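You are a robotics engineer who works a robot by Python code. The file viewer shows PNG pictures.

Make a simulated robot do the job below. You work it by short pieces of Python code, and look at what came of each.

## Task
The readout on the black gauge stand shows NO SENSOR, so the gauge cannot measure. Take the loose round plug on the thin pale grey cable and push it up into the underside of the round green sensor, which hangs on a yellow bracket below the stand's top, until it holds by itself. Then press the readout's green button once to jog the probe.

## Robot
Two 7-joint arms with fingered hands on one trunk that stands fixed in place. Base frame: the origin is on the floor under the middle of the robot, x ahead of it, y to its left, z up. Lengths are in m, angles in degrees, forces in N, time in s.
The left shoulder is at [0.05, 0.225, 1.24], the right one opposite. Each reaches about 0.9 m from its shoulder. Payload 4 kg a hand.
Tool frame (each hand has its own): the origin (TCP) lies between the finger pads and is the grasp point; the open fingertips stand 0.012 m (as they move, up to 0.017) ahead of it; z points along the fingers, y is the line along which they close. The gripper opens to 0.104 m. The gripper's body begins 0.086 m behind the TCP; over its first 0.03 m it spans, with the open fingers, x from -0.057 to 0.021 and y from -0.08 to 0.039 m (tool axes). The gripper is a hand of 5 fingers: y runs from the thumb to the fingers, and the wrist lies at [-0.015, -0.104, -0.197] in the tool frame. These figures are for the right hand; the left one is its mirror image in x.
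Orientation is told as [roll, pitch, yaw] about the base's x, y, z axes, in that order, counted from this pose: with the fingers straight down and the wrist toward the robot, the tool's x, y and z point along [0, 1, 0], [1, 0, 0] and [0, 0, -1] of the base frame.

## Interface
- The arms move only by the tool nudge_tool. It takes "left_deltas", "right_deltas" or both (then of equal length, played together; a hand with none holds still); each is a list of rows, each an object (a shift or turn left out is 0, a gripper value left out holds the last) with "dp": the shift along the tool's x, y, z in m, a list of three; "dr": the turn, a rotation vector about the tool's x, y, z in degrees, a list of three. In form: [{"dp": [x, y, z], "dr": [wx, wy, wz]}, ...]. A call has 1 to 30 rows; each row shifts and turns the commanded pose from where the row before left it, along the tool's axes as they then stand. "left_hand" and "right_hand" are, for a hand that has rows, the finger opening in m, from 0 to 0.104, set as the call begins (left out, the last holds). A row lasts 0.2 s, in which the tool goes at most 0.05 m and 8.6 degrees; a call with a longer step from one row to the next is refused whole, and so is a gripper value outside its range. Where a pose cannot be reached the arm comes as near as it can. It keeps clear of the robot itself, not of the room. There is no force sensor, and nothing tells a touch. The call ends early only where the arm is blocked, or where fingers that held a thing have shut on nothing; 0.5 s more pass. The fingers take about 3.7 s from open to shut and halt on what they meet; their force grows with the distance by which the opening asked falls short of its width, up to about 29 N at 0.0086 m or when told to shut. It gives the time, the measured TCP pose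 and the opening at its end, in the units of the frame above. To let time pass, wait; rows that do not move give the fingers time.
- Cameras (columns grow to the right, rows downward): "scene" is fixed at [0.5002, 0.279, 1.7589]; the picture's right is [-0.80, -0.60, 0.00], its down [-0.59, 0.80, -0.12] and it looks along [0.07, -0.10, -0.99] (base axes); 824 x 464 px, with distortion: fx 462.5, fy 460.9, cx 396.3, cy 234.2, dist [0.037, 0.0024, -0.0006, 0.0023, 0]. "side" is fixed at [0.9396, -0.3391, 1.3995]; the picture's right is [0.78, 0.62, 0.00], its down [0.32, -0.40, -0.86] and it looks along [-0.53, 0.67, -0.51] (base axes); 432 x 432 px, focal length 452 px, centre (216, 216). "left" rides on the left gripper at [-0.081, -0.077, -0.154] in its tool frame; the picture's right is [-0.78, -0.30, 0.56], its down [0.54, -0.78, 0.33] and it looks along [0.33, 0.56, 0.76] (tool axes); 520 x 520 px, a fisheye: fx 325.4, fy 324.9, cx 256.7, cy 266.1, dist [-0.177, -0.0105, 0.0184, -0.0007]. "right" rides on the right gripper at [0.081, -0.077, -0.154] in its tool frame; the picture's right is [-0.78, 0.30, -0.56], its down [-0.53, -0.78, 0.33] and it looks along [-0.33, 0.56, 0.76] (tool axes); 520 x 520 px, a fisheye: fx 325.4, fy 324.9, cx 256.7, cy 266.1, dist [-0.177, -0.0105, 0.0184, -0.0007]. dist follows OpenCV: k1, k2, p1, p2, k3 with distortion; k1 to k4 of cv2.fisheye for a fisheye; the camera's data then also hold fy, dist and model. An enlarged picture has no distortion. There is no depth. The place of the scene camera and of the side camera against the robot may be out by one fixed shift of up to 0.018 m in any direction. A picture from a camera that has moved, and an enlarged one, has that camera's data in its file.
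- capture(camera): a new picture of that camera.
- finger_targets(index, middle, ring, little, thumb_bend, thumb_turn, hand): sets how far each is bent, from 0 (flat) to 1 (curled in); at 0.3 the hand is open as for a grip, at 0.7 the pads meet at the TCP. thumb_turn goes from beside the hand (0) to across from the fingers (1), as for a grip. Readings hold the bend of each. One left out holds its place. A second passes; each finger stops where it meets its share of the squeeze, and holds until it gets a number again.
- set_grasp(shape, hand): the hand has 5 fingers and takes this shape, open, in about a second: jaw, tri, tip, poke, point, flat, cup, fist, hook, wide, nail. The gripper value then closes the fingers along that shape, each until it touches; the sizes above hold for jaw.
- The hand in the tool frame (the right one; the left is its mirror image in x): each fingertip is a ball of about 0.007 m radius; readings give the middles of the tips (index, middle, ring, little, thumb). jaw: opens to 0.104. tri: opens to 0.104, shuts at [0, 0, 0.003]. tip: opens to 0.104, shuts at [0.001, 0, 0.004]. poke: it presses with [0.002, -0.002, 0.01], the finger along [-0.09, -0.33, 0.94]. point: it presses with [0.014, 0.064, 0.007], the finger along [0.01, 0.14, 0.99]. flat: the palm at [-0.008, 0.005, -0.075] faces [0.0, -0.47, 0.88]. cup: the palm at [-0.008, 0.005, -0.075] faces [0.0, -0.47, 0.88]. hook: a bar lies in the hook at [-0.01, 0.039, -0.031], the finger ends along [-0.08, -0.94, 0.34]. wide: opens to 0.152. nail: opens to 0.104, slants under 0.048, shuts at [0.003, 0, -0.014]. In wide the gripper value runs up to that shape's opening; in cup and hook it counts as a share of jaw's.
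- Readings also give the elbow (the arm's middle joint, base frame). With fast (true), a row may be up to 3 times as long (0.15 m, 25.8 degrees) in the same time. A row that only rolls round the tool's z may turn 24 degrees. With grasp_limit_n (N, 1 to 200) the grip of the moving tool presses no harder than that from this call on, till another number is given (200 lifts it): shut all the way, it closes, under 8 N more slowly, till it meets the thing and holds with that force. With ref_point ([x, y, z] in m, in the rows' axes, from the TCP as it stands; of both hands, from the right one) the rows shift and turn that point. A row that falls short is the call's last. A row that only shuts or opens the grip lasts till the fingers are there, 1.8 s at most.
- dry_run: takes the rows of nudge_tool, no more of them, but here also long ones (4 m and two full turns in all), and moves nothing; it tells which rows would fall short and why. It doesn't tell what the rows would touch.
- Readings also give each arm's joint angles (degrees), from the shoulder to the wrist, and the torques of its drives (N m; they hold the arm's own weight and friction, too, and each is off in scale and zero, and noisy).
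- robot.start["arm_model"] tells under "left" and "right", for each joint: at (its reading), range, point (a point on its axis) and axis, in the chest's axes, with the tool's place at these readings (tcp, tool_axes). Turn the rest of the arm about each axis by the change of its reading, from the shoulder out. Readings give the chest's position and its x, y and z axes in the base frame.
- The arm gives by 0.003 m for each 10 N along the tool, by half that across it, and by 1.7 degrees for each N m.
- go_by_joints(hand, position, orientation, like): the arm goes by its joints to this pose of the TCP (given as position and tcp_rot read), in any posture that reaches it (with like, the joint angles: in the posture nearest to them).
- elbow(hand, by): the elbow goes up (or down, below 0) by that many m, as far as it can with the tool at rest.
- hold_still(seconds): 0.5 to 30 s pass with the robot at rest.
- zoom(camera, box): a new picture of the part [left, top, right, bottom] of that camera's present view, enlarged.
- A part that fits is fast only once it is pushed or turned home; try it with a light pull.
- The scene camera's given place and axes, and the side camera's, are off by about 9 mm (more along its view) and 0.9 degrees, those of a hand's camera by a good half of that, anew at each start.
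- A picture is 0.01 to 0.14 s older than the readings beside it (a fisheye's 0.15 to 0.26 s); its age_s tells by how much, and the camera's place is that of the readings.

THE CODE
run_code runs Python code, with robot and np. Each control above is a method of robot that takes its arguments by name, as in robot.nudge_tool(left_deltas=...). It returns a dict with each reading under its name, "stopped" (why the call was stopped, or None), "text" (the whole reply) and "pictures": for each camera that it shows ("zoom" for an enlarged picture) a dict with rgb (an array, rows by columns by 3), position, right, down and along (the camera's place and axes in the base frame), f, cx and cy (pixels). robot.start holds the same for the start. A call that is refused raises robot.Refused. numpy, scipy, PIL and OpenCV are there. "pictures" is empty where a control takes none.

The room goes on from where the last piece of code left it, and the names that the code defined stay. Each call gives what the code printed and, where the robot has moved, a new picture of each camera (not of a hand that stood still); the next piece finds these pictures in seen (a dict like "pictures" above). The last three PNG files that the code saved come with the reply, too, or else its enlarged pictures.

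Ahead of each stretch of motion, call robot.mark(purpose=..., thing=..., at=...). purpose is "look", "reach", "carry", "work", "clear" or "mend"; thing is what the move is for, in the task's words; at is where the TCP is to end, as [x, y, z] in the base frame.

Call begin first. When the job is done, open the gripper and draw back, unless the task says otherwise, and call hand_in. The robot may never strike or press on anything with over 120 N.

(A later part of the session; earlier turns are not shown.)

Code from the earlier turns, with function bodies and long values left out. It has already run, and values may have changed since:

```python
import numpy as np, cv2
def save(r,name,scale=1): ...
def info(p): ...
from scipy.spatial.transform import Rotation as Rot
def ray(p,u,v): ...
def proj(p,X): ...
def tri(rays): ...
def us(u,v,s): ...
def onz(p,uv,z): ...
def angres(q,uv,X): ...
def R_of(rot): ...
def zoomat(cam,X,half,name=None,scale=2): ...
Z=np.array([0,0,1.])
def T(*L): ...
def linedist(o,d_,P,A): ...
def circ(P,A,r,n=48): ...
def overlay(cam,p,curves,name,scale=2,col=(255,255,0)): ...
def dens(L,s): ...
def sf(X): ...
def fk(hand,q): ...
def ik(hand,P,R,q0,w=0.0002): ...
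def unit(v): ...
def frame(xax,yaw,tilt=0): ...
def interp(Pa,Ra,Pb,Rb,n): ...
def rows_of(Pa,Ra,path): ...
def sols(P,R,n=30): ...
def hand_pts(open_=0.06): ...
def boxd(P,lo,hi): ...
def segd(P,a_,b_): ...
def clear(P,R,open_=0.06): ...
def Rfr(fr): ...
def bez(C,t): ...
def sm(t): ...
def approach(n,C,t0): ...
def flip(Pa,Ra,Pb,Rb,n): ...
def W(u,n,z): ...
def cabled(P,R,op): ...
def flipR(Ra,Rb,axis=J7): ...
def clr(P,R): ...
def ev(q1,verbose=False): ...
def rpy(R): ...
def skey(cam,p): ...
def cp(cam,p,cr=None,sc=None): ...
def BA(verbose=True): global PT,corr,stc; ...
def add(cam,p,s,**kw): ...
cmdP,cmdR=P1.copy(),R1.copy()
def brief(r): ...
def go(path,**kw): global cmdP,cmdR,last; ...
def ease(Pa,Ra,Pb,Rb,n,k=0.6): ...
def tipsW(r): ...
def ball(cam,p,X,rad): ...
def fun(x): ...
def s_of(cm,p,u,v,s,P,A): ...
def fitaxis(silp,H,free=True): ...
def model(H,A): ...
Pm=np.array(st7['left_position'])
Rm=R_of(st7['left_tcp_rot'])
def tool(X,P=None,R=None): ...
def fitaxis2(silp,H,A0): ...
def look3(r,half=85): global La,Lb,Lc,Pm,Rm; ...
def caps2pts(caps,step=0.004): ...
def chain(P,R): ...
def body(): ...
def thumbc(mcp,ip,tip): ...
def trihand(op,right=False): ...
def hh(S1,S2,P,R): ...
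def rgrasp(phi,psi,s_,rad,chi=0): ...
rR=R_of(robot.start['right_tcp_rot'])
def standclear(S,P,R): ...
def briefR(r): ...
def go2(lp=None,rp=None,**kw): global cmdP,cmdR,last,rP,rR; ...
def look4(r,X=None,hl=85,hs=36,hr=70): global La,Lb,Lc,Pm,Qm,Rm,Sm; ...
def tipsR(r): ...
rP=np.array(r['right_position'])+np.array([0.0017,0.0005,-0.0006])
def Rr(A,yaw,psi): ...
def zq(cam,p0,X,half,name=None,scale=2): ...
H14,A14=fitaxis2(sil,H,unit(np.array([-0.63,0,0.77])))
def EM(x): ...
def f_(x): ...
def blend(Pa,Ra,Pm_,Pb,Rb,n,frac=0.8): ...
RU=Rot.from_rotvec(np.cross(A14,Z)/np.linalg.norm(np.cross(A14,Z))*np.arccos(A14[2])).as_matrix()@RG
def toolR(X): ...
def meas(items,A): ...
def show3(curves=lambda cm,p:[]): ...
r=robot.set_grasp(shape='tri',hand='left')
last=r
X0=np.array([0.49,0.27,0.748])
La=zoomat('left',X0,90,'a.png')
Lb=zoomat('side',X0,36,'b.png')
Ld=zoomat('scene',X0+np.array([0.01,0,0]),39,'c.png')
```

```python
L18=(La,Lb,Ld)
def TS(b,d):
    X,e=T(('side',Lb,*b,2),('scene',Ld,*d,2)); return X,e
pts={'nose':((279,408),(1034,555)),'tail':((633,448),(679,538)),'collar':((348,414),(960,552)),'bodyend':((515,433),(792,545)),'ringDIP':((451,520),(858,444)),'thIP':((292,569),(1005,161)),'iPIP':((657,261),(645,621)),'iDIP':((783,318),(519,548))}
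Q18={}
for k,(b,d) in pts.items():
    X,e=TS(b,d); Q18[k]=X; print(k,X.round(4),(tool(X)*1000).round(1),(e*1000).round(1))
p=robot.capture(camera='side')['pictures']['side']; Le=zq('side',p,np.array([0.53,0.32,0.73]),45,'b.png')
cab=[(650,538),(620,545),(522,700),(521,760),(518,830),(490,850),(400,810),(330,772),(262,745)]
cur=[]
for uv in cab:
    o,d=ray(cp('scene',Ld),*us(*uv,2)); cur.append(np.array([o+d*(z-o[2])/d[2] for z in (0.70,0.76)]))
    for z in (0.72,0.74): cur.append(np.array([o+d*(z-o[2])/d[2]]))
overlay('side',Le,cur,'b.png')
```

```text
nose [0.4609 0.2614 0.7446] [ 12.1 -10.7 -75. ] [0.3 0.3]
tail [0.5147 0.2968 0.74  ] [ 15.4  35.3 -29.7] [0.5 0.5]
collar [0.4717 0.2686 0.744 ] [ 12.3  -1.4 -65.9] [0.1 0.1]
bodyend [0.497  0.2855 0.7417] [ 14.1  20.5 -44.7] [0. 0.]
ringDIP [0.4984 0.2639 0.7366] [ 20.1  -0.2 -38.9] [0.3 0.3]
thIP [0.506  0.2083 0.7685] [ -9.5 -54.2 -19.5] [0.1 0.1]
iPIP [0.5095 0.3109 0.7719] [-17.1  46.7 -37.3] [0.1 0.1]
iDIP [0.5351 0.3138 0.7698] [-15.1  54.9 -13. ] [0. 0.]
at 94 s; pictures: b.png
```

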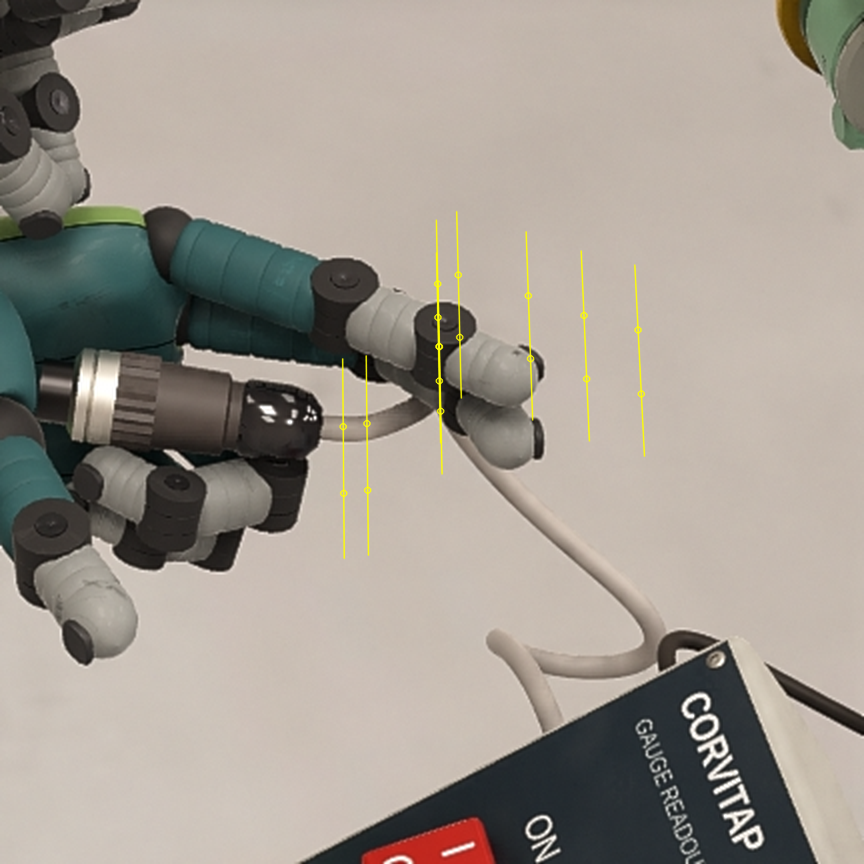

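```python
robot.mark(purpose='mend',thing='round plug',at=[0.512,0.192,0.805])
r=robot.finger_targets(index=0.0,thumb_bend=1.0,thumb_turn=1.0,hand='left'); last=r; brief(r); print(r['left_fingertips'])
def look5(r,X,hl=90,hs=36,hd=39,cams=('left','side','scene')):
    global Pm,Rm,Qm,Sm,La,Lb,Lc,Ld
    Pm=np.array(r['left_position']); Rm=R_of(r['left_tcp_rot']); Qm=np.array(r['right_position']); Sm=R_of(r['right_tcp_rot'])
    for cm,nm in zip(cams,('a.png','b.png','c.png')):
        if cm=='left': La=zoomat('left',X,hl,nm)
        if cm=='right': Lc=zoomat('right',X,hl,nm)
        if cm=='side': Lb=zq('side',FIX['side'],X,hs,nm)
        if cm=='scene': Ld=zq('scene',FIX['scene'],X,hd,nm)
FIX={k:seen[k] for k in ('side','scene')}
look5(r,X0)
```

```text
t 96.0 stopped None pos [0.5365, 0.2567, 0.7572] rot [-90.7, 2.3, 78.0] open 0.0346
 err mm [ 0.5822 -0.0131  0.0616] deg [0.1896 0.0274 0.0138]
 q [3.7, 23.1, -43.8, 74.1, 97.3, 63.2, 33.5] tau [8.1, 4.13, 2.39, 5.65, -0.61, 0.6, -0.18]
 bend [0.15, 0.3, 0.95, 0.96, 0.93, 1.0] tips [[-0.0096, 0.0783, -0.0074], [0.0091, 0.0587, 0.0039], [-0.0096, 0.033, -0.0293]]
[[-0.0096, 0.0783, -0.0074], [0.0091, 0.0587, 0.0039], [0.0252, -0.0072, -0.0556], [0.0361, -0.0073, -0.0619], [-0.0096, 0.033, -0.0293]]
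at 96 s; pictures: scene, left, side, a.png, b.png, c.png
```

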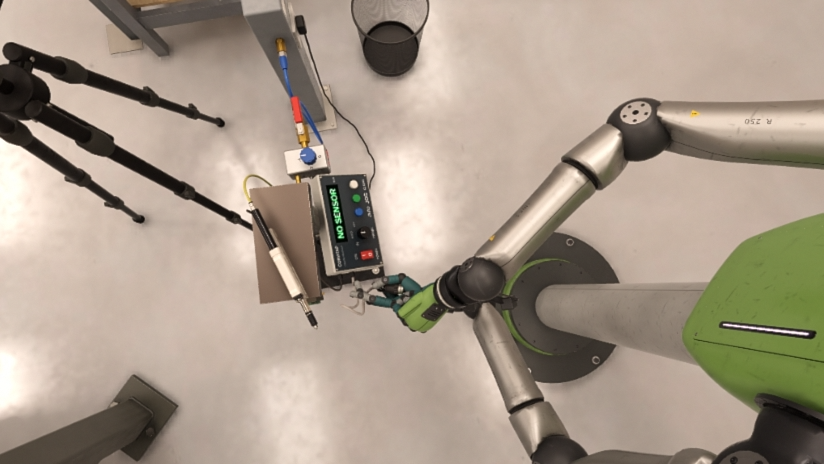

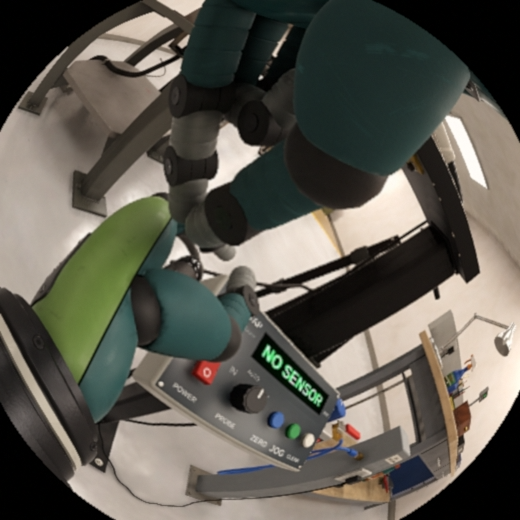

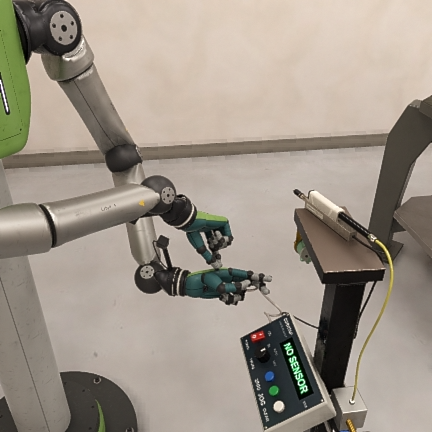

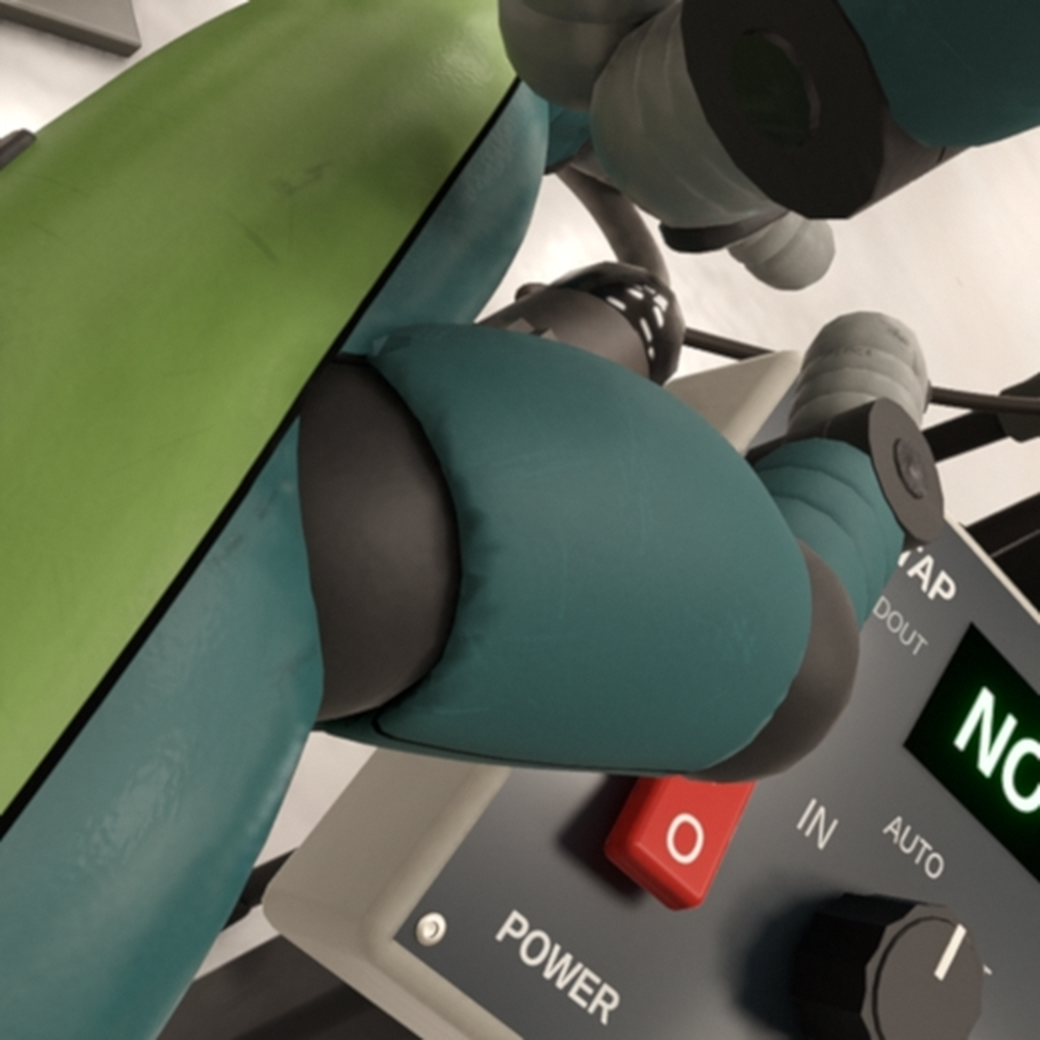

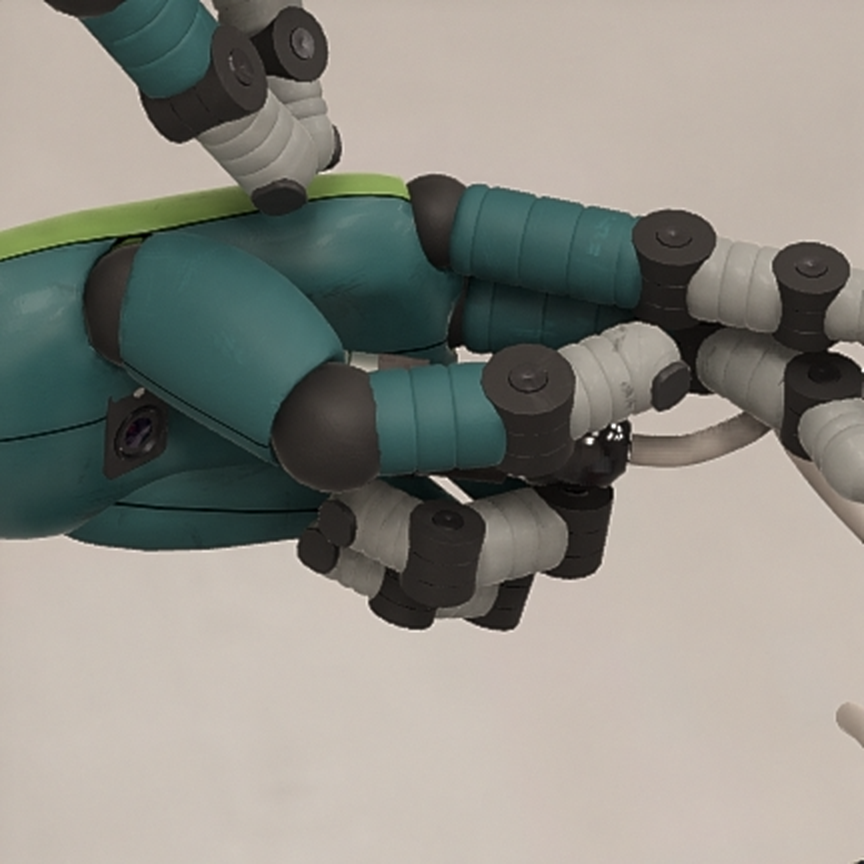

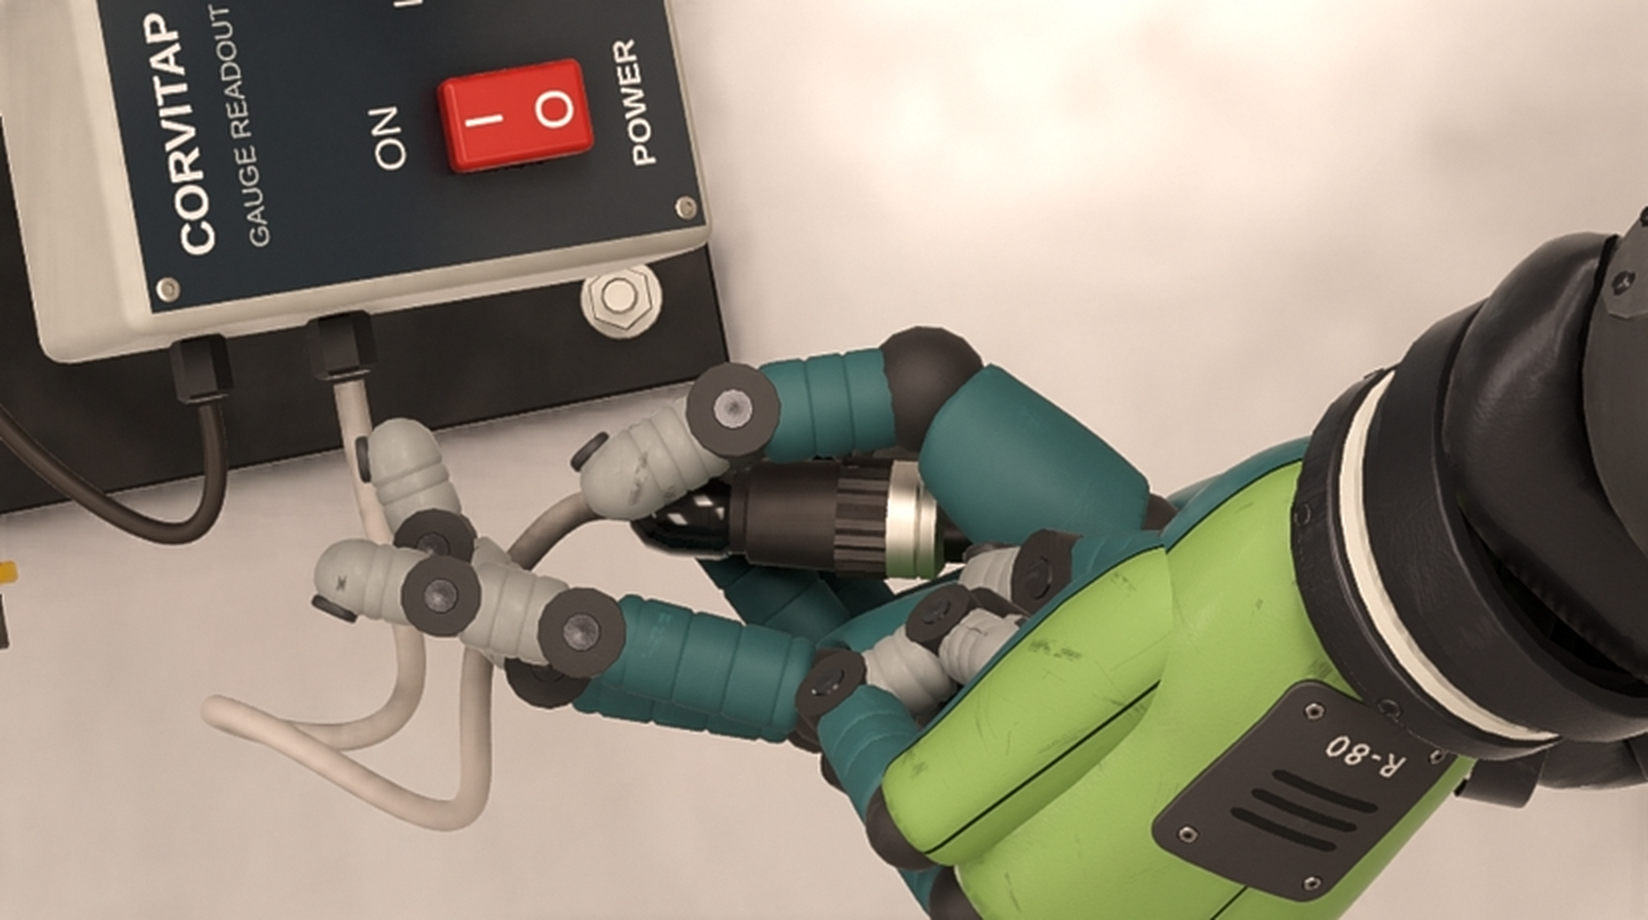

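```python
def Rcage(yaw,ax,ay):
    a=np.array([np.cos(np.radians(yaw)),np.sin(np.radians(yaw)),0]); l=np.cross(Z,a)
    R0=np.stack([-a,l,-Z],1)
    return Rot.from_rotvec(a*np.radians(ax)).as_matrix()@Rot.from_rotvec(-l*np.radians(ay)).as_matrix()@R0
cabT=np.array([0.018,0.047,-0.022])
qR=np.array(last['right_joint angles']); qL=np.array(last['left_joint angles'])
for dL in ([-0.01,-0.04,0.03],[-0.015,-0.05,0.035],[-0.025,-0.065,0.047],[-0.01,-0.08,0.02]):
  for yaw,ax,ay in ((33,15,20),(33,15,30),(20,15,25)):
    R=Rcage(yaw,ax,ay); PL=cmdP+np.array(dL); P=PL+cmdR@cabT+R[:,2]*0.008
    q,e=ik('right',P,R,qR)
    lp=[(cmdP,cmdR)]*6+ease(cmdP,cmdR,PL,cmdR,3)+[(PL,cmdR)]*4
    Pw=P-R[:,2]*0.09
    rp=ease(rP,rR,Pw,R,6)+[(Pw,R)]*3+ease(Pw,R,P,R,4)
    d=robot.dry_run(left_deltas=rows_of(cmdP,cmdR,lp),right_deltas=rows_of(rP,rR,rp))
    print(dL,yaw,ax,ay,P.round(3),R[:,2].round(2),q.round(0),round(e,4),d['text'].split('\n')[0][:160])
```

```text
[-0.01, -0.04, 0.03] 33 15 20 [0.515 0.27  0.76 ] [ 0.15  0.39 -0.91] [  56.  -23.  -84.   14.  127.  -53. -122.] 0.0587 right hand would fall short: row 13 (row 13: the arm would meet the robot's body; short by 0.017 m and 0.0 degrees; no clear posture reaches the last pose from 
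[-0.01, -0.04, 0.03] 33 15 30 [0.517 0.27  0.76 ] [ 0.3   0.46 -0.84] [  43.  -18.  -49.   31.   85.  -51. -120.] 0.0006 every row is in reach
[-0.01, -0.04, 0.03] 20 15 25 [0.517 0.269 0.76 ] [ 0.32  0.36 -0.88] [ 41. -14. -57.  42.  81. -41. -97.] 0.0004 every row is in reach
[-0.015, -0.05, 0.035] 33 15 20 [0.51  0.26  0.765] [ 0.15  0.39 -0.91] [  50.  -22.  -47.   20.   85.  -59. -116.] 0.0011 every row is in reach
[-0.015, -0.05, 0.035] 33 15 30 [0.512 0.26  0.765] [ 0.3   0.46 -0.84] [  42.  -15.  -51.   38.   85.  -51. -115.] 0.0005 every row is in reach
[-0.015, -0.05, 0.035] 20 15 25 [0.512 0.259 0.765] [ 0.32  0.36 -0.88] [ 41. -11. -60.  47.  80. -41. -93.] 0.0004 every row is in reach
[-0.025, -0.065, 0.047] 33 15 20 [0.5   0.245 0.777] [ 0.15  0.39 -0.91] [  45.  -15.  -53.   38.   84.  -60. -106.] 0.0004 every row is in reach
[-0.025, -0.065, 0.047] 33 15 30 [0.502 0.245 0.777] [ 0.3   0.46 -0.84] [  40.   -9.  -55.   49.   84.  -51. -108.] 0.0004 every row is in reach
[-0.025, -0.065, 0.047] 20 15 25 [0.502 0.244 0.777] [ 0.32  0.36 -0.88] [ 41.  -5. -64.  56.  79. -40. -86.] 0.0003 every row is in reach
[-0.01, -0.08, 0.02] 33 15 20 [0.515 0.23  0.75 ] [ 0.15  0.39 -0.91] [  48.  -18.  -47.   24.   85.  -61. -117.] 0.0008 every row is in reach
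[-0.01, -0.08, 0.02] 33 15 30 [0.517 0.23  0.75 ] [ 0.3   0.46 -0.84] [  41.  -11.  -53.   40.   88.  -52. -118.] 0.0005 every row is in reach
[-0.01, -0.08, 0.02] 20 15 25 [0.517 0.229 0.75 ] [ 0.32  0.36 -0.88] [ 39.  -7. -58.  49.  82. -42. -96.] 0.0004 every row is in reach
at 96 s; pictures: scene, side
```

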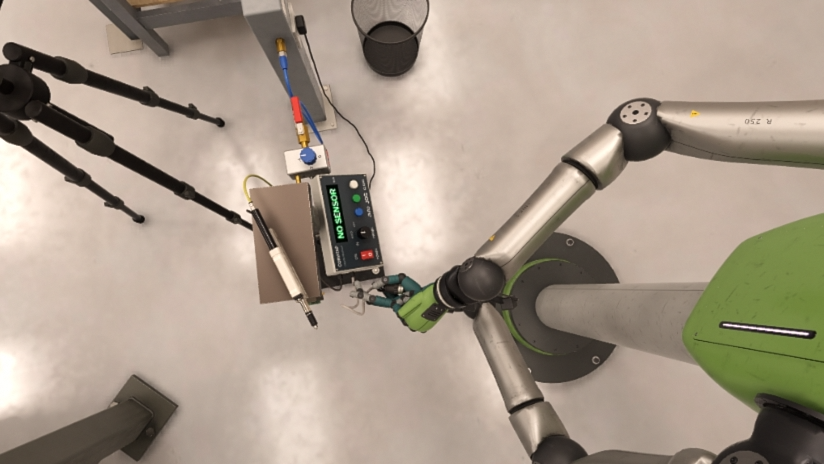

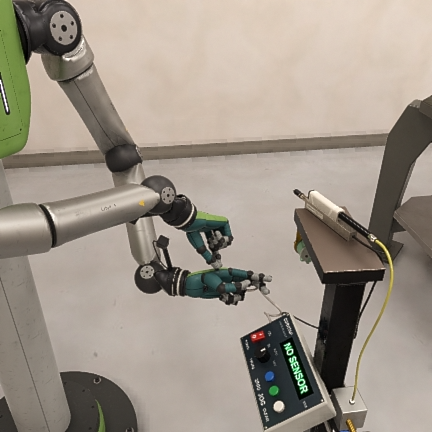

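```python
PL0=cmdP.copy(); dL=np.array([-0.008,-0.042,0.03])
RC=Rcage(20,15,25); PC=PL0+dL+cmdR@cabT+RC[:,2]*0.008; Pw=PC-RC[:,2]*0.085
rp=blend(rP,rR,rP+np.array([0.005,-0.01,0.04]),Pw,RC,10,1.0)
lp=[(cmdP,cmdR)]*4+ease(cmdP,cmdR,PL0+dL*0.3,cmdR,6)
r=go2(lp,rp,right_hand=0.026); print(r['left_fingertips'],r['left_shape'])
look5(r,X0+dL*0.3)
```

```text
t 98.4 stopped None pos [0.5327, 0.2428, 0.7666] rot [-90.7, 2.5, 78.0] open 0.0468
 err mm [-0.8178 -1.3131  0.4616] deg [-0.0061  0.069   0.0137]
 q [2.9, 22.6, -43.5, 76.9, 97.7, 63.8, 30.5] tau [8.41, 4.03, 2.15, 5.69, -0.75, 0.53, -0.13]
 bend [0.0, 0.3, 0.95, 0.96, 1.0, 0.93] tips [[-0.0122, 0.0979, -0.0264], [0.0091, 0.0587, 0.0039], [-0.011, 0.0357, -0.0342]]
R pos [0.492, 0.2365, 0.8361] rot [-25.2, -15.1, 109.8] open 0.0265 err mm [0.1531 0.2067 1.8628]
 q [55.8, 3.1, -84.7, 70.7, 87.5, -29.4, -66.5]  bend [0.58, 0.93, 0.95, 0.96, 0.6, 1.0] tips [[0.0, 0.022, 0.0036], [-0.0076, -0.0031, -0.0465], [0.0003, -0.0214, 0.003]]
[[-0.0122, 0.0979, -0.0264], [0.0091, 0.0587, 0.0039], [0.0249, -0.007, -0.0551], [0.0361, -0.0073, -0.0619], [-0.011, 0.0357, -0.0342]] fingers
at 98 s; pictures: scene, right, left, side, a.png, b.png, c.png
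```

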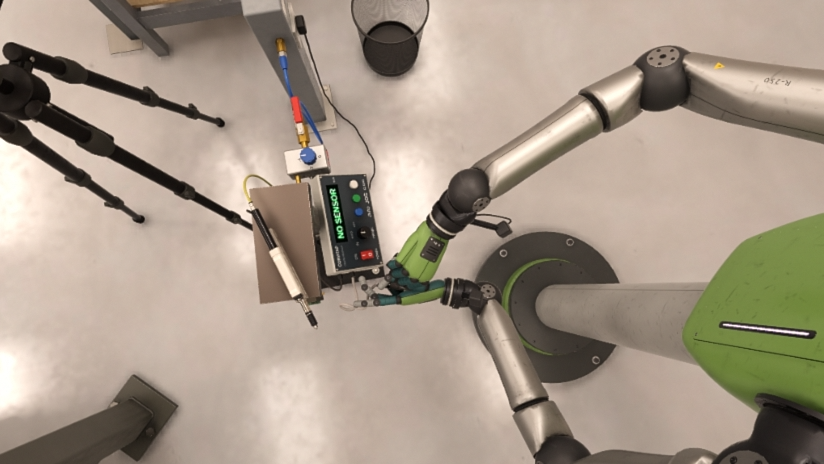

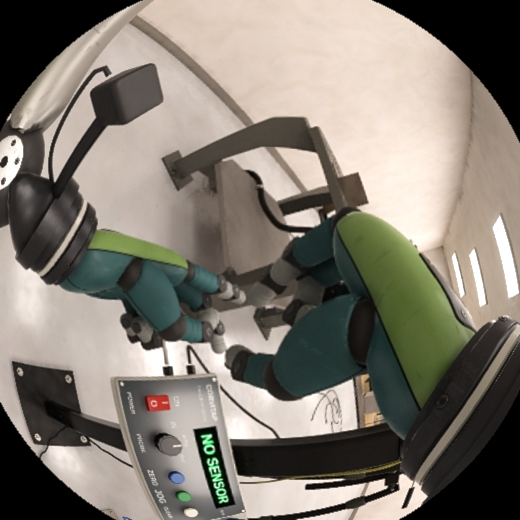

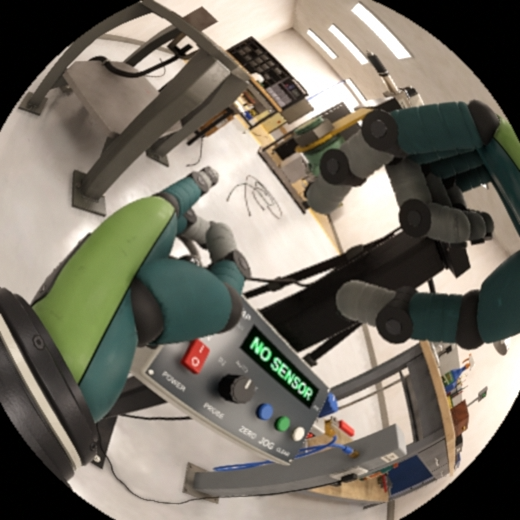

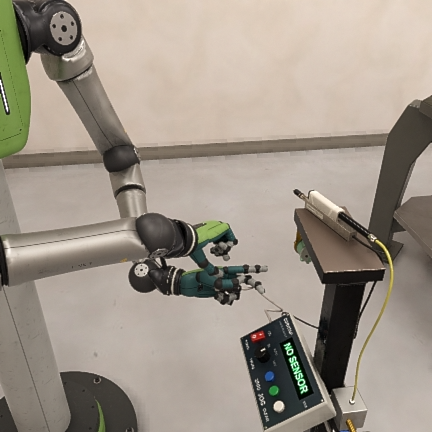

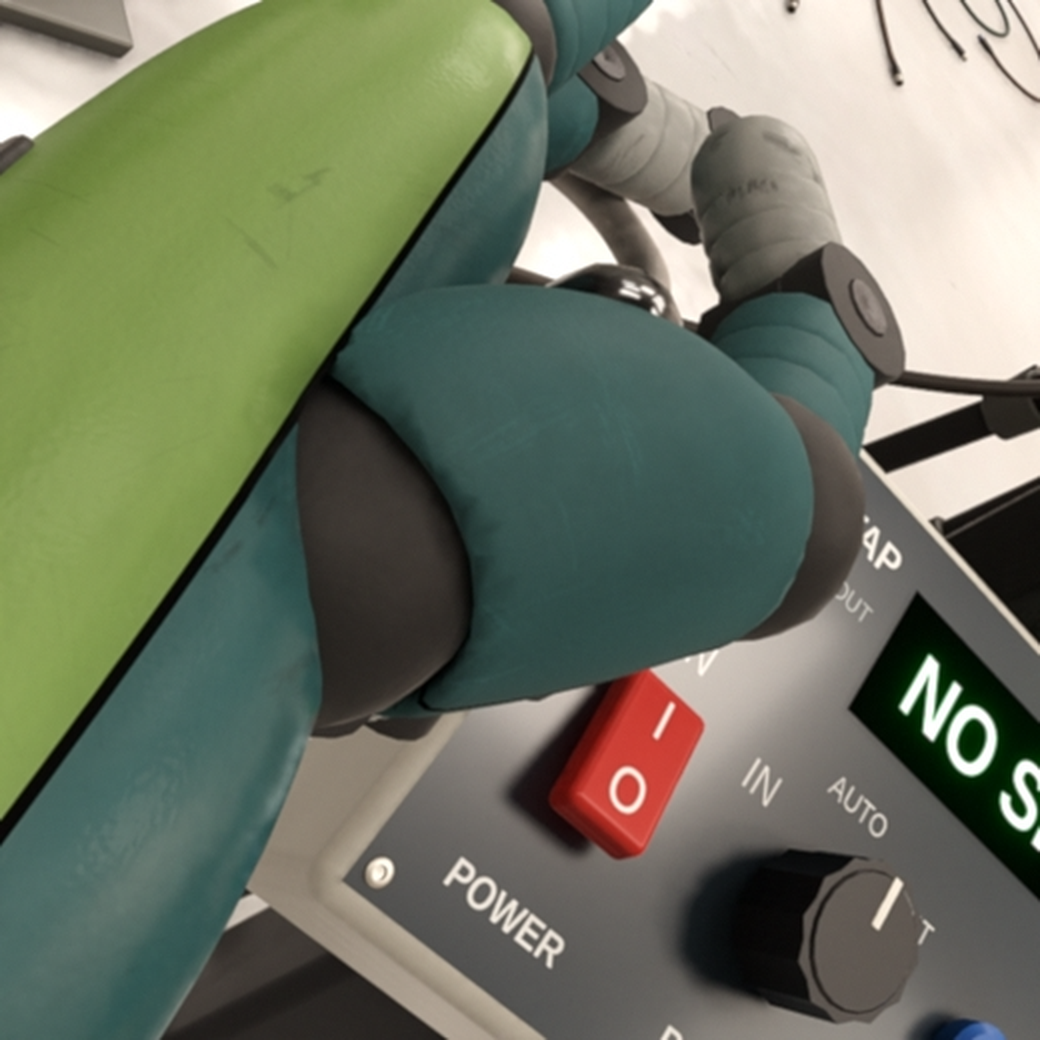

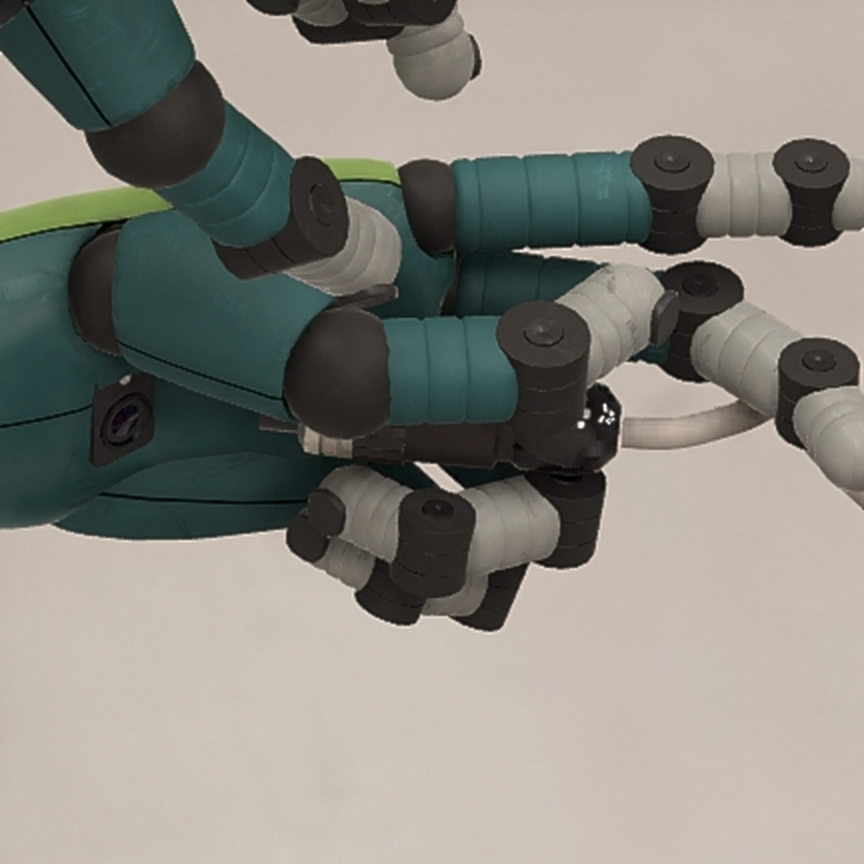

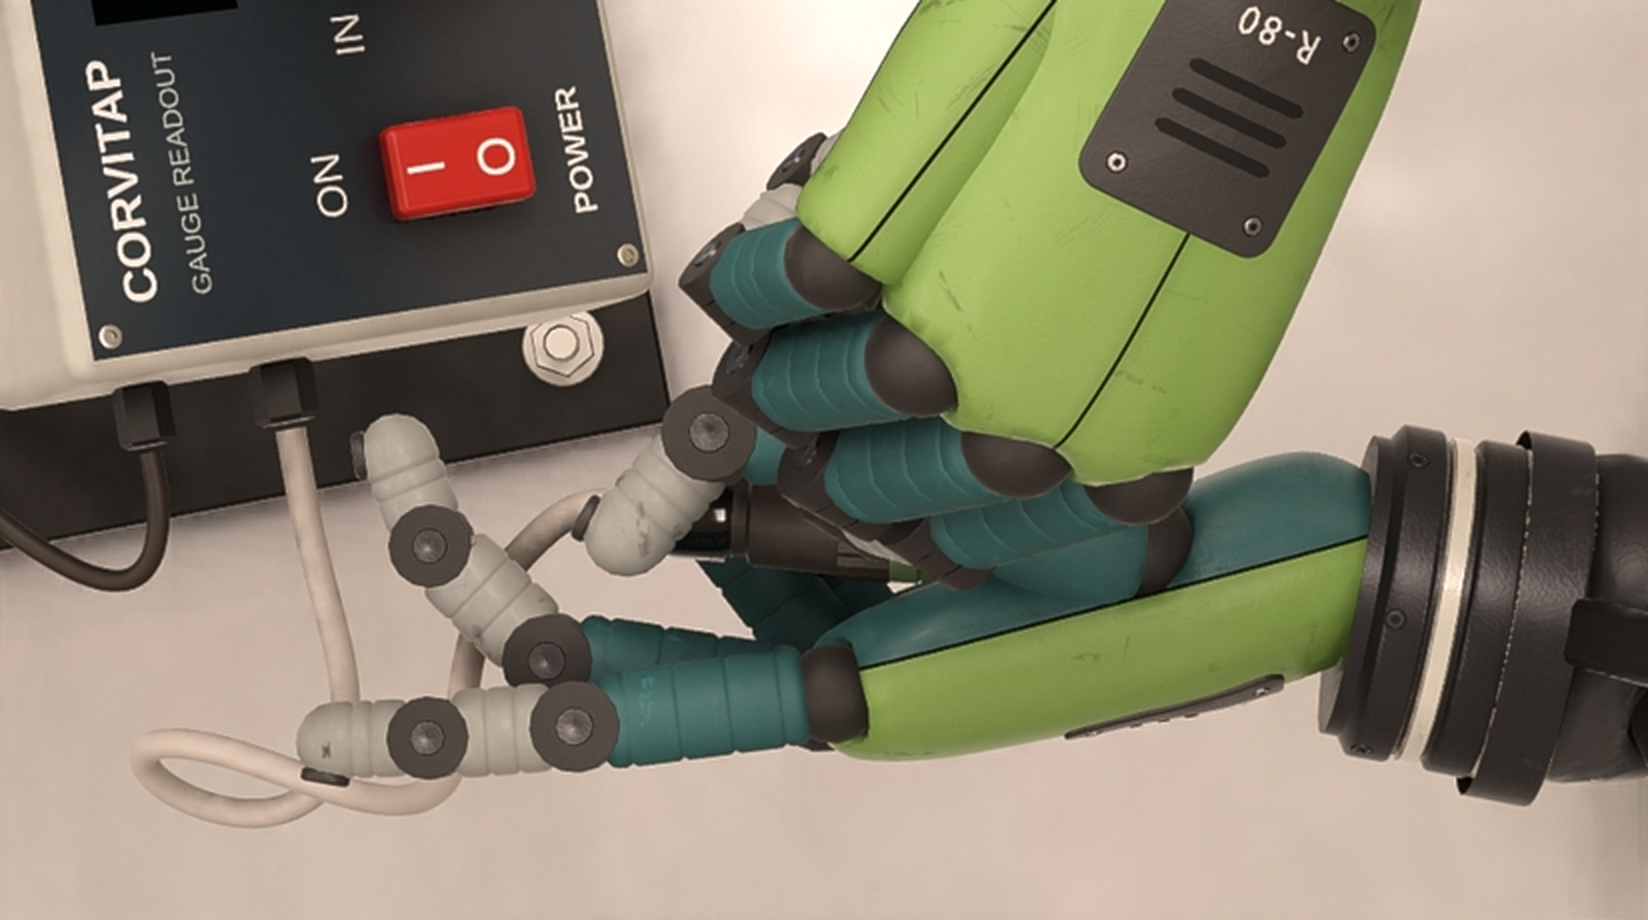

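```python
r=go2(ease(cmdP,cmdR,PL0+dL*0.65,cmdR,5),None)
look5(r,X0+dL*0.65)
```

```text
t 99.8 stopped None pos [0.5303, 0.2286, 0.7772] rot [-90.7, 2.5, 78.0] open 0.0456
 err mm [-0.4178 -0.8131  0.5616] deg [-0.0061  0.069   0.0137]
 q [2.8, 22.2, -44.5, 79.2, 98.8, 65.2, 27.9] tau [7.89, 2.7, 2.22, 6.03, -0.84, 0.59, -0.16]
 bend [0.0, 0.3, 0.95, 0.96, 1.0, 0.93] tips [[-0.012, 0.0966, -0.0249], [0.0091, 0.0587, 0.0039], [-0.011, 0.0357, -0.0342]]
R pos [0.4917, 0.2367, 0.8361] rot [-25.2, -15.0, 109.8] open 0.0256 err mm [-0.1469  0.4067  1.8628]
 q [55.9, 3.1, -84.8, 70.8, 87.3, -29.4, -66.3]  bend [0.58, 0.93, 0.95, 0.96, 0.6, 1.0] tips [[0.0, 0.022, 0.0036], [-0.0076, -0.0031, -0.0465], [-0.0004, -0.0214, 0.0029]]
at 100 s; pictures: scene, left, side, a.png, b.png, c.png
```

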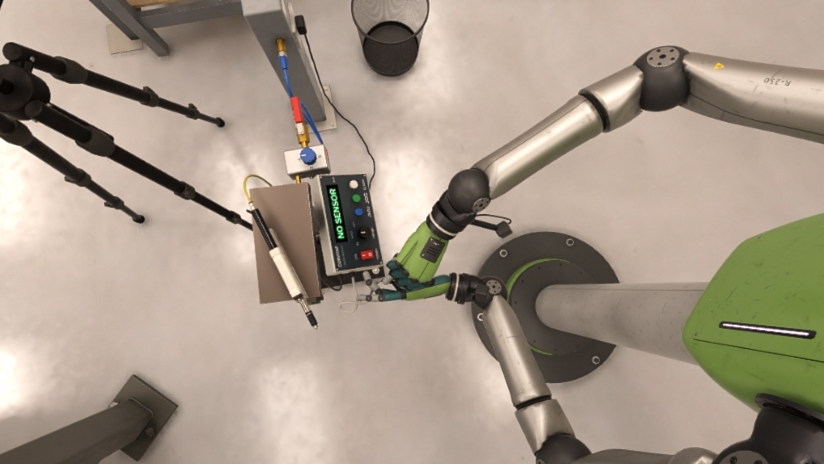

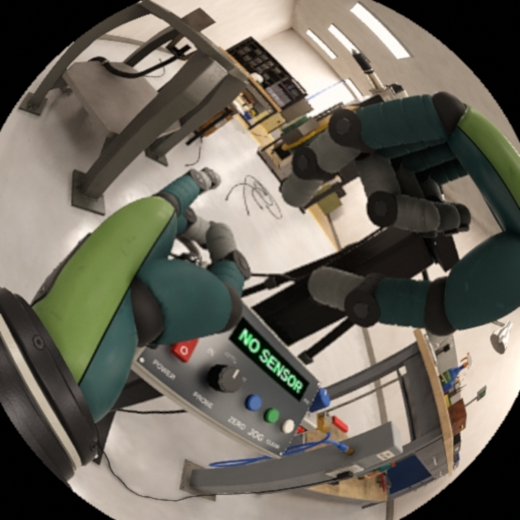

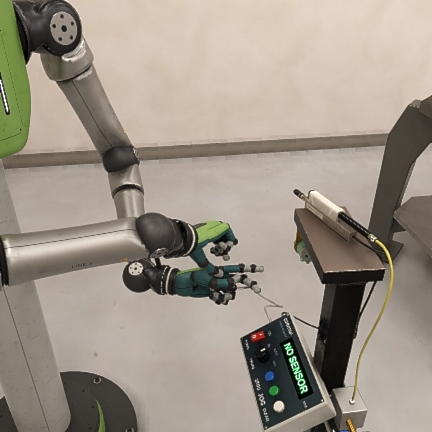

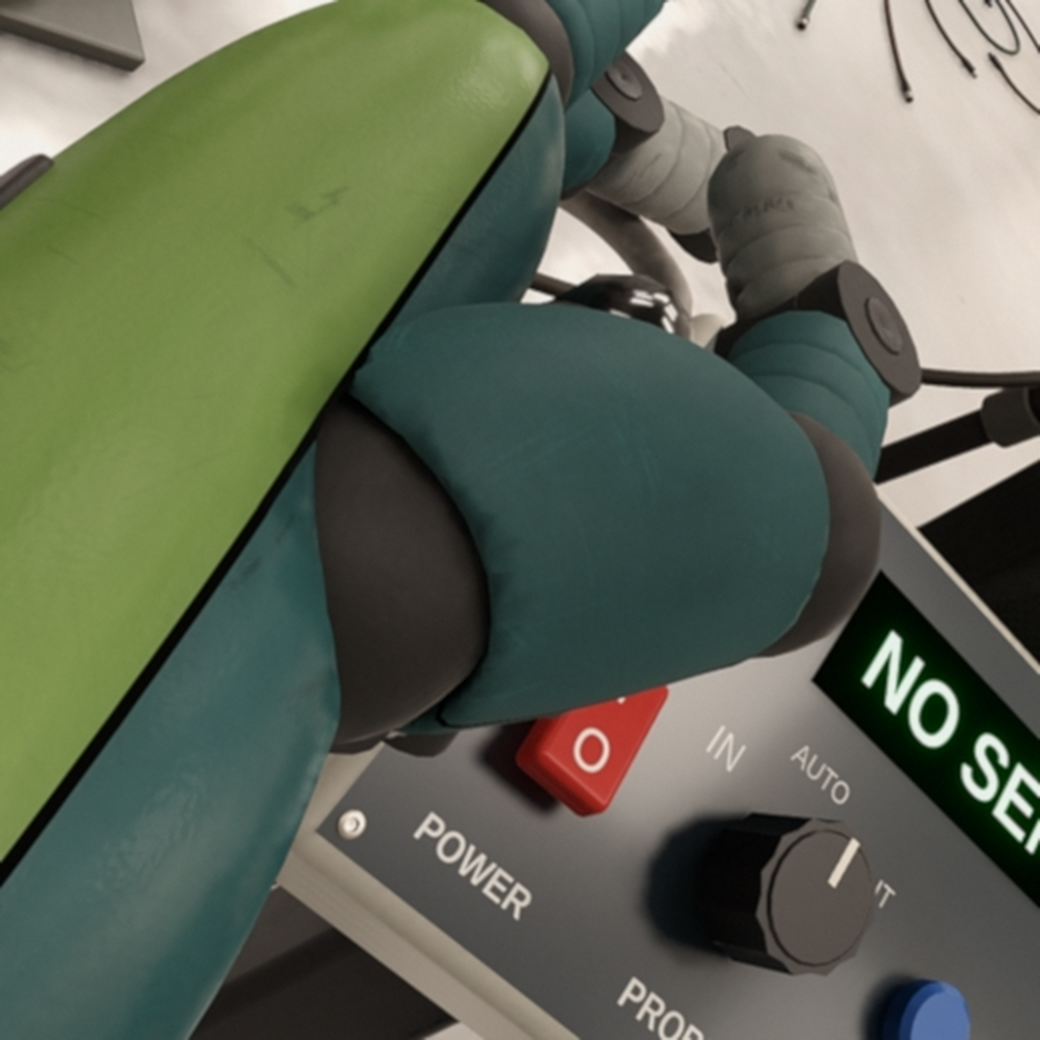

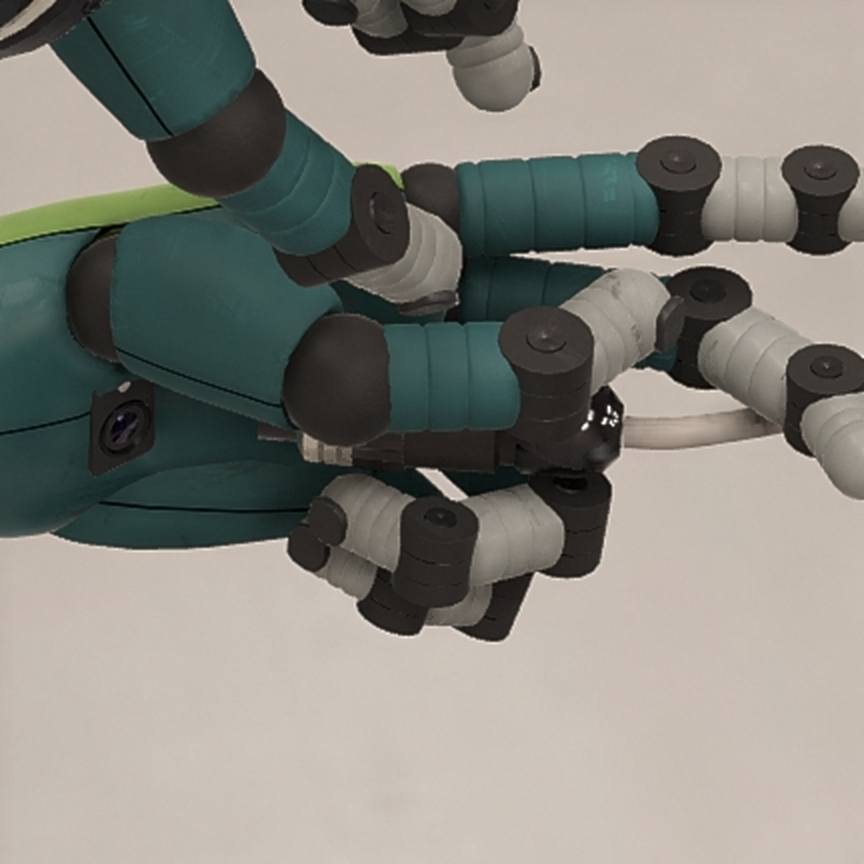

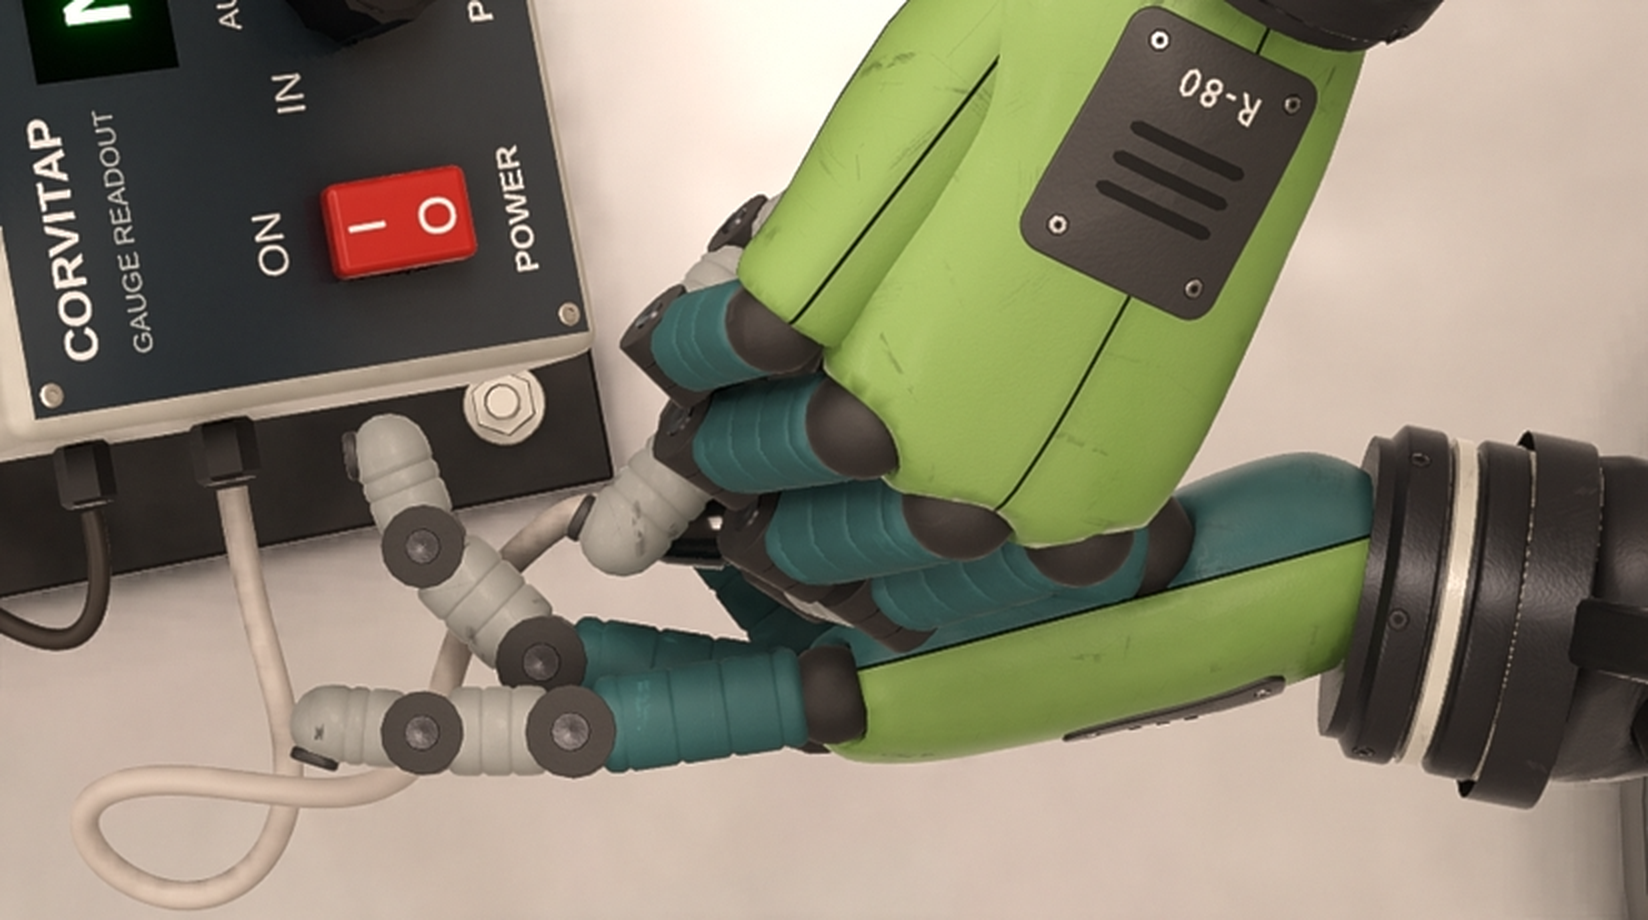

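```python
r=robot.finger_targets(middle=0.0,hand='left'); brief(r)
r=go2(ease(cmdP,cmdR,PL0+dL,cmdR,5),None)
look5(r,X0+dL+np.array([0.02,0.015,0]))
Lc=zoomat('right',X0+dL+np.array([0.03,0.03,0]),70)
```

```text
t 101.1 stopped None pos [0.5303, 0.2286, 0.7771] rot [-90.7, 2.5, 78.0] open 0.046
 err mm [-0.4178 -0.8131  0.4616] deg [-0.0061  0.069   0.0137]
 q [2.8, 22.2, -44.5, 79.2, 98.8, 65.2, 27.9] tau [7.96, 3.34, 2.41, 5.9, -0.75, 0.47, -0.23]
 bend [0.0, 0.05, 0.95, 0.96, 1.0, 0.63] tips [[-0.012, 0.0966, -0.0249], [0.0118, 0.0992, -0.0136], [-0.0139, 0.0356, -0.0344]]
t 102.7 stopped None pos [0.5283, 0.2147, 0.7868] rot [-90.7, 2.5, 78.0] open 0.0494
 err mm [ 0.3822 -0.0131 -0.3384] deg [-0.0061  0.069   0.0137]
 q [2.1, 21.2, -44.4, 81.8, 98.9, 65.9, 25.0] tau [8.75, 2.83, 2.37, 6.06, -0.91, 0.53, -0.16]
 bend [0.0, 0.0, 0.95, 0.96, 1.0, 0.18] tips [[-0.012, 0.0966, -0.0249], [0.0099, 0.1062, -0.0203], [-0.0356, 0.0388, -0.0437]]
R pos [0.4915, 0.2369, 0.8362] rot [-25.2, -15.0, 109.8] open 0.0256 err mm [-0.3469  0.6067  1.9628]
 q [55.8, 3.1, -84.8, 70.8, 87.3, -29.4, -66.3]  bend [0.58, 0.93, 0.95, 0.96, 0.6, 1.0] tips [[0.0004, 0.0223, 0.0043], [-0.0076, -0.0031, -0.0465], [-0.0004, -0.0214, 0.0029]]
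at 103 s; pictures: scene, left, side, a.png, b.png, c.png
```

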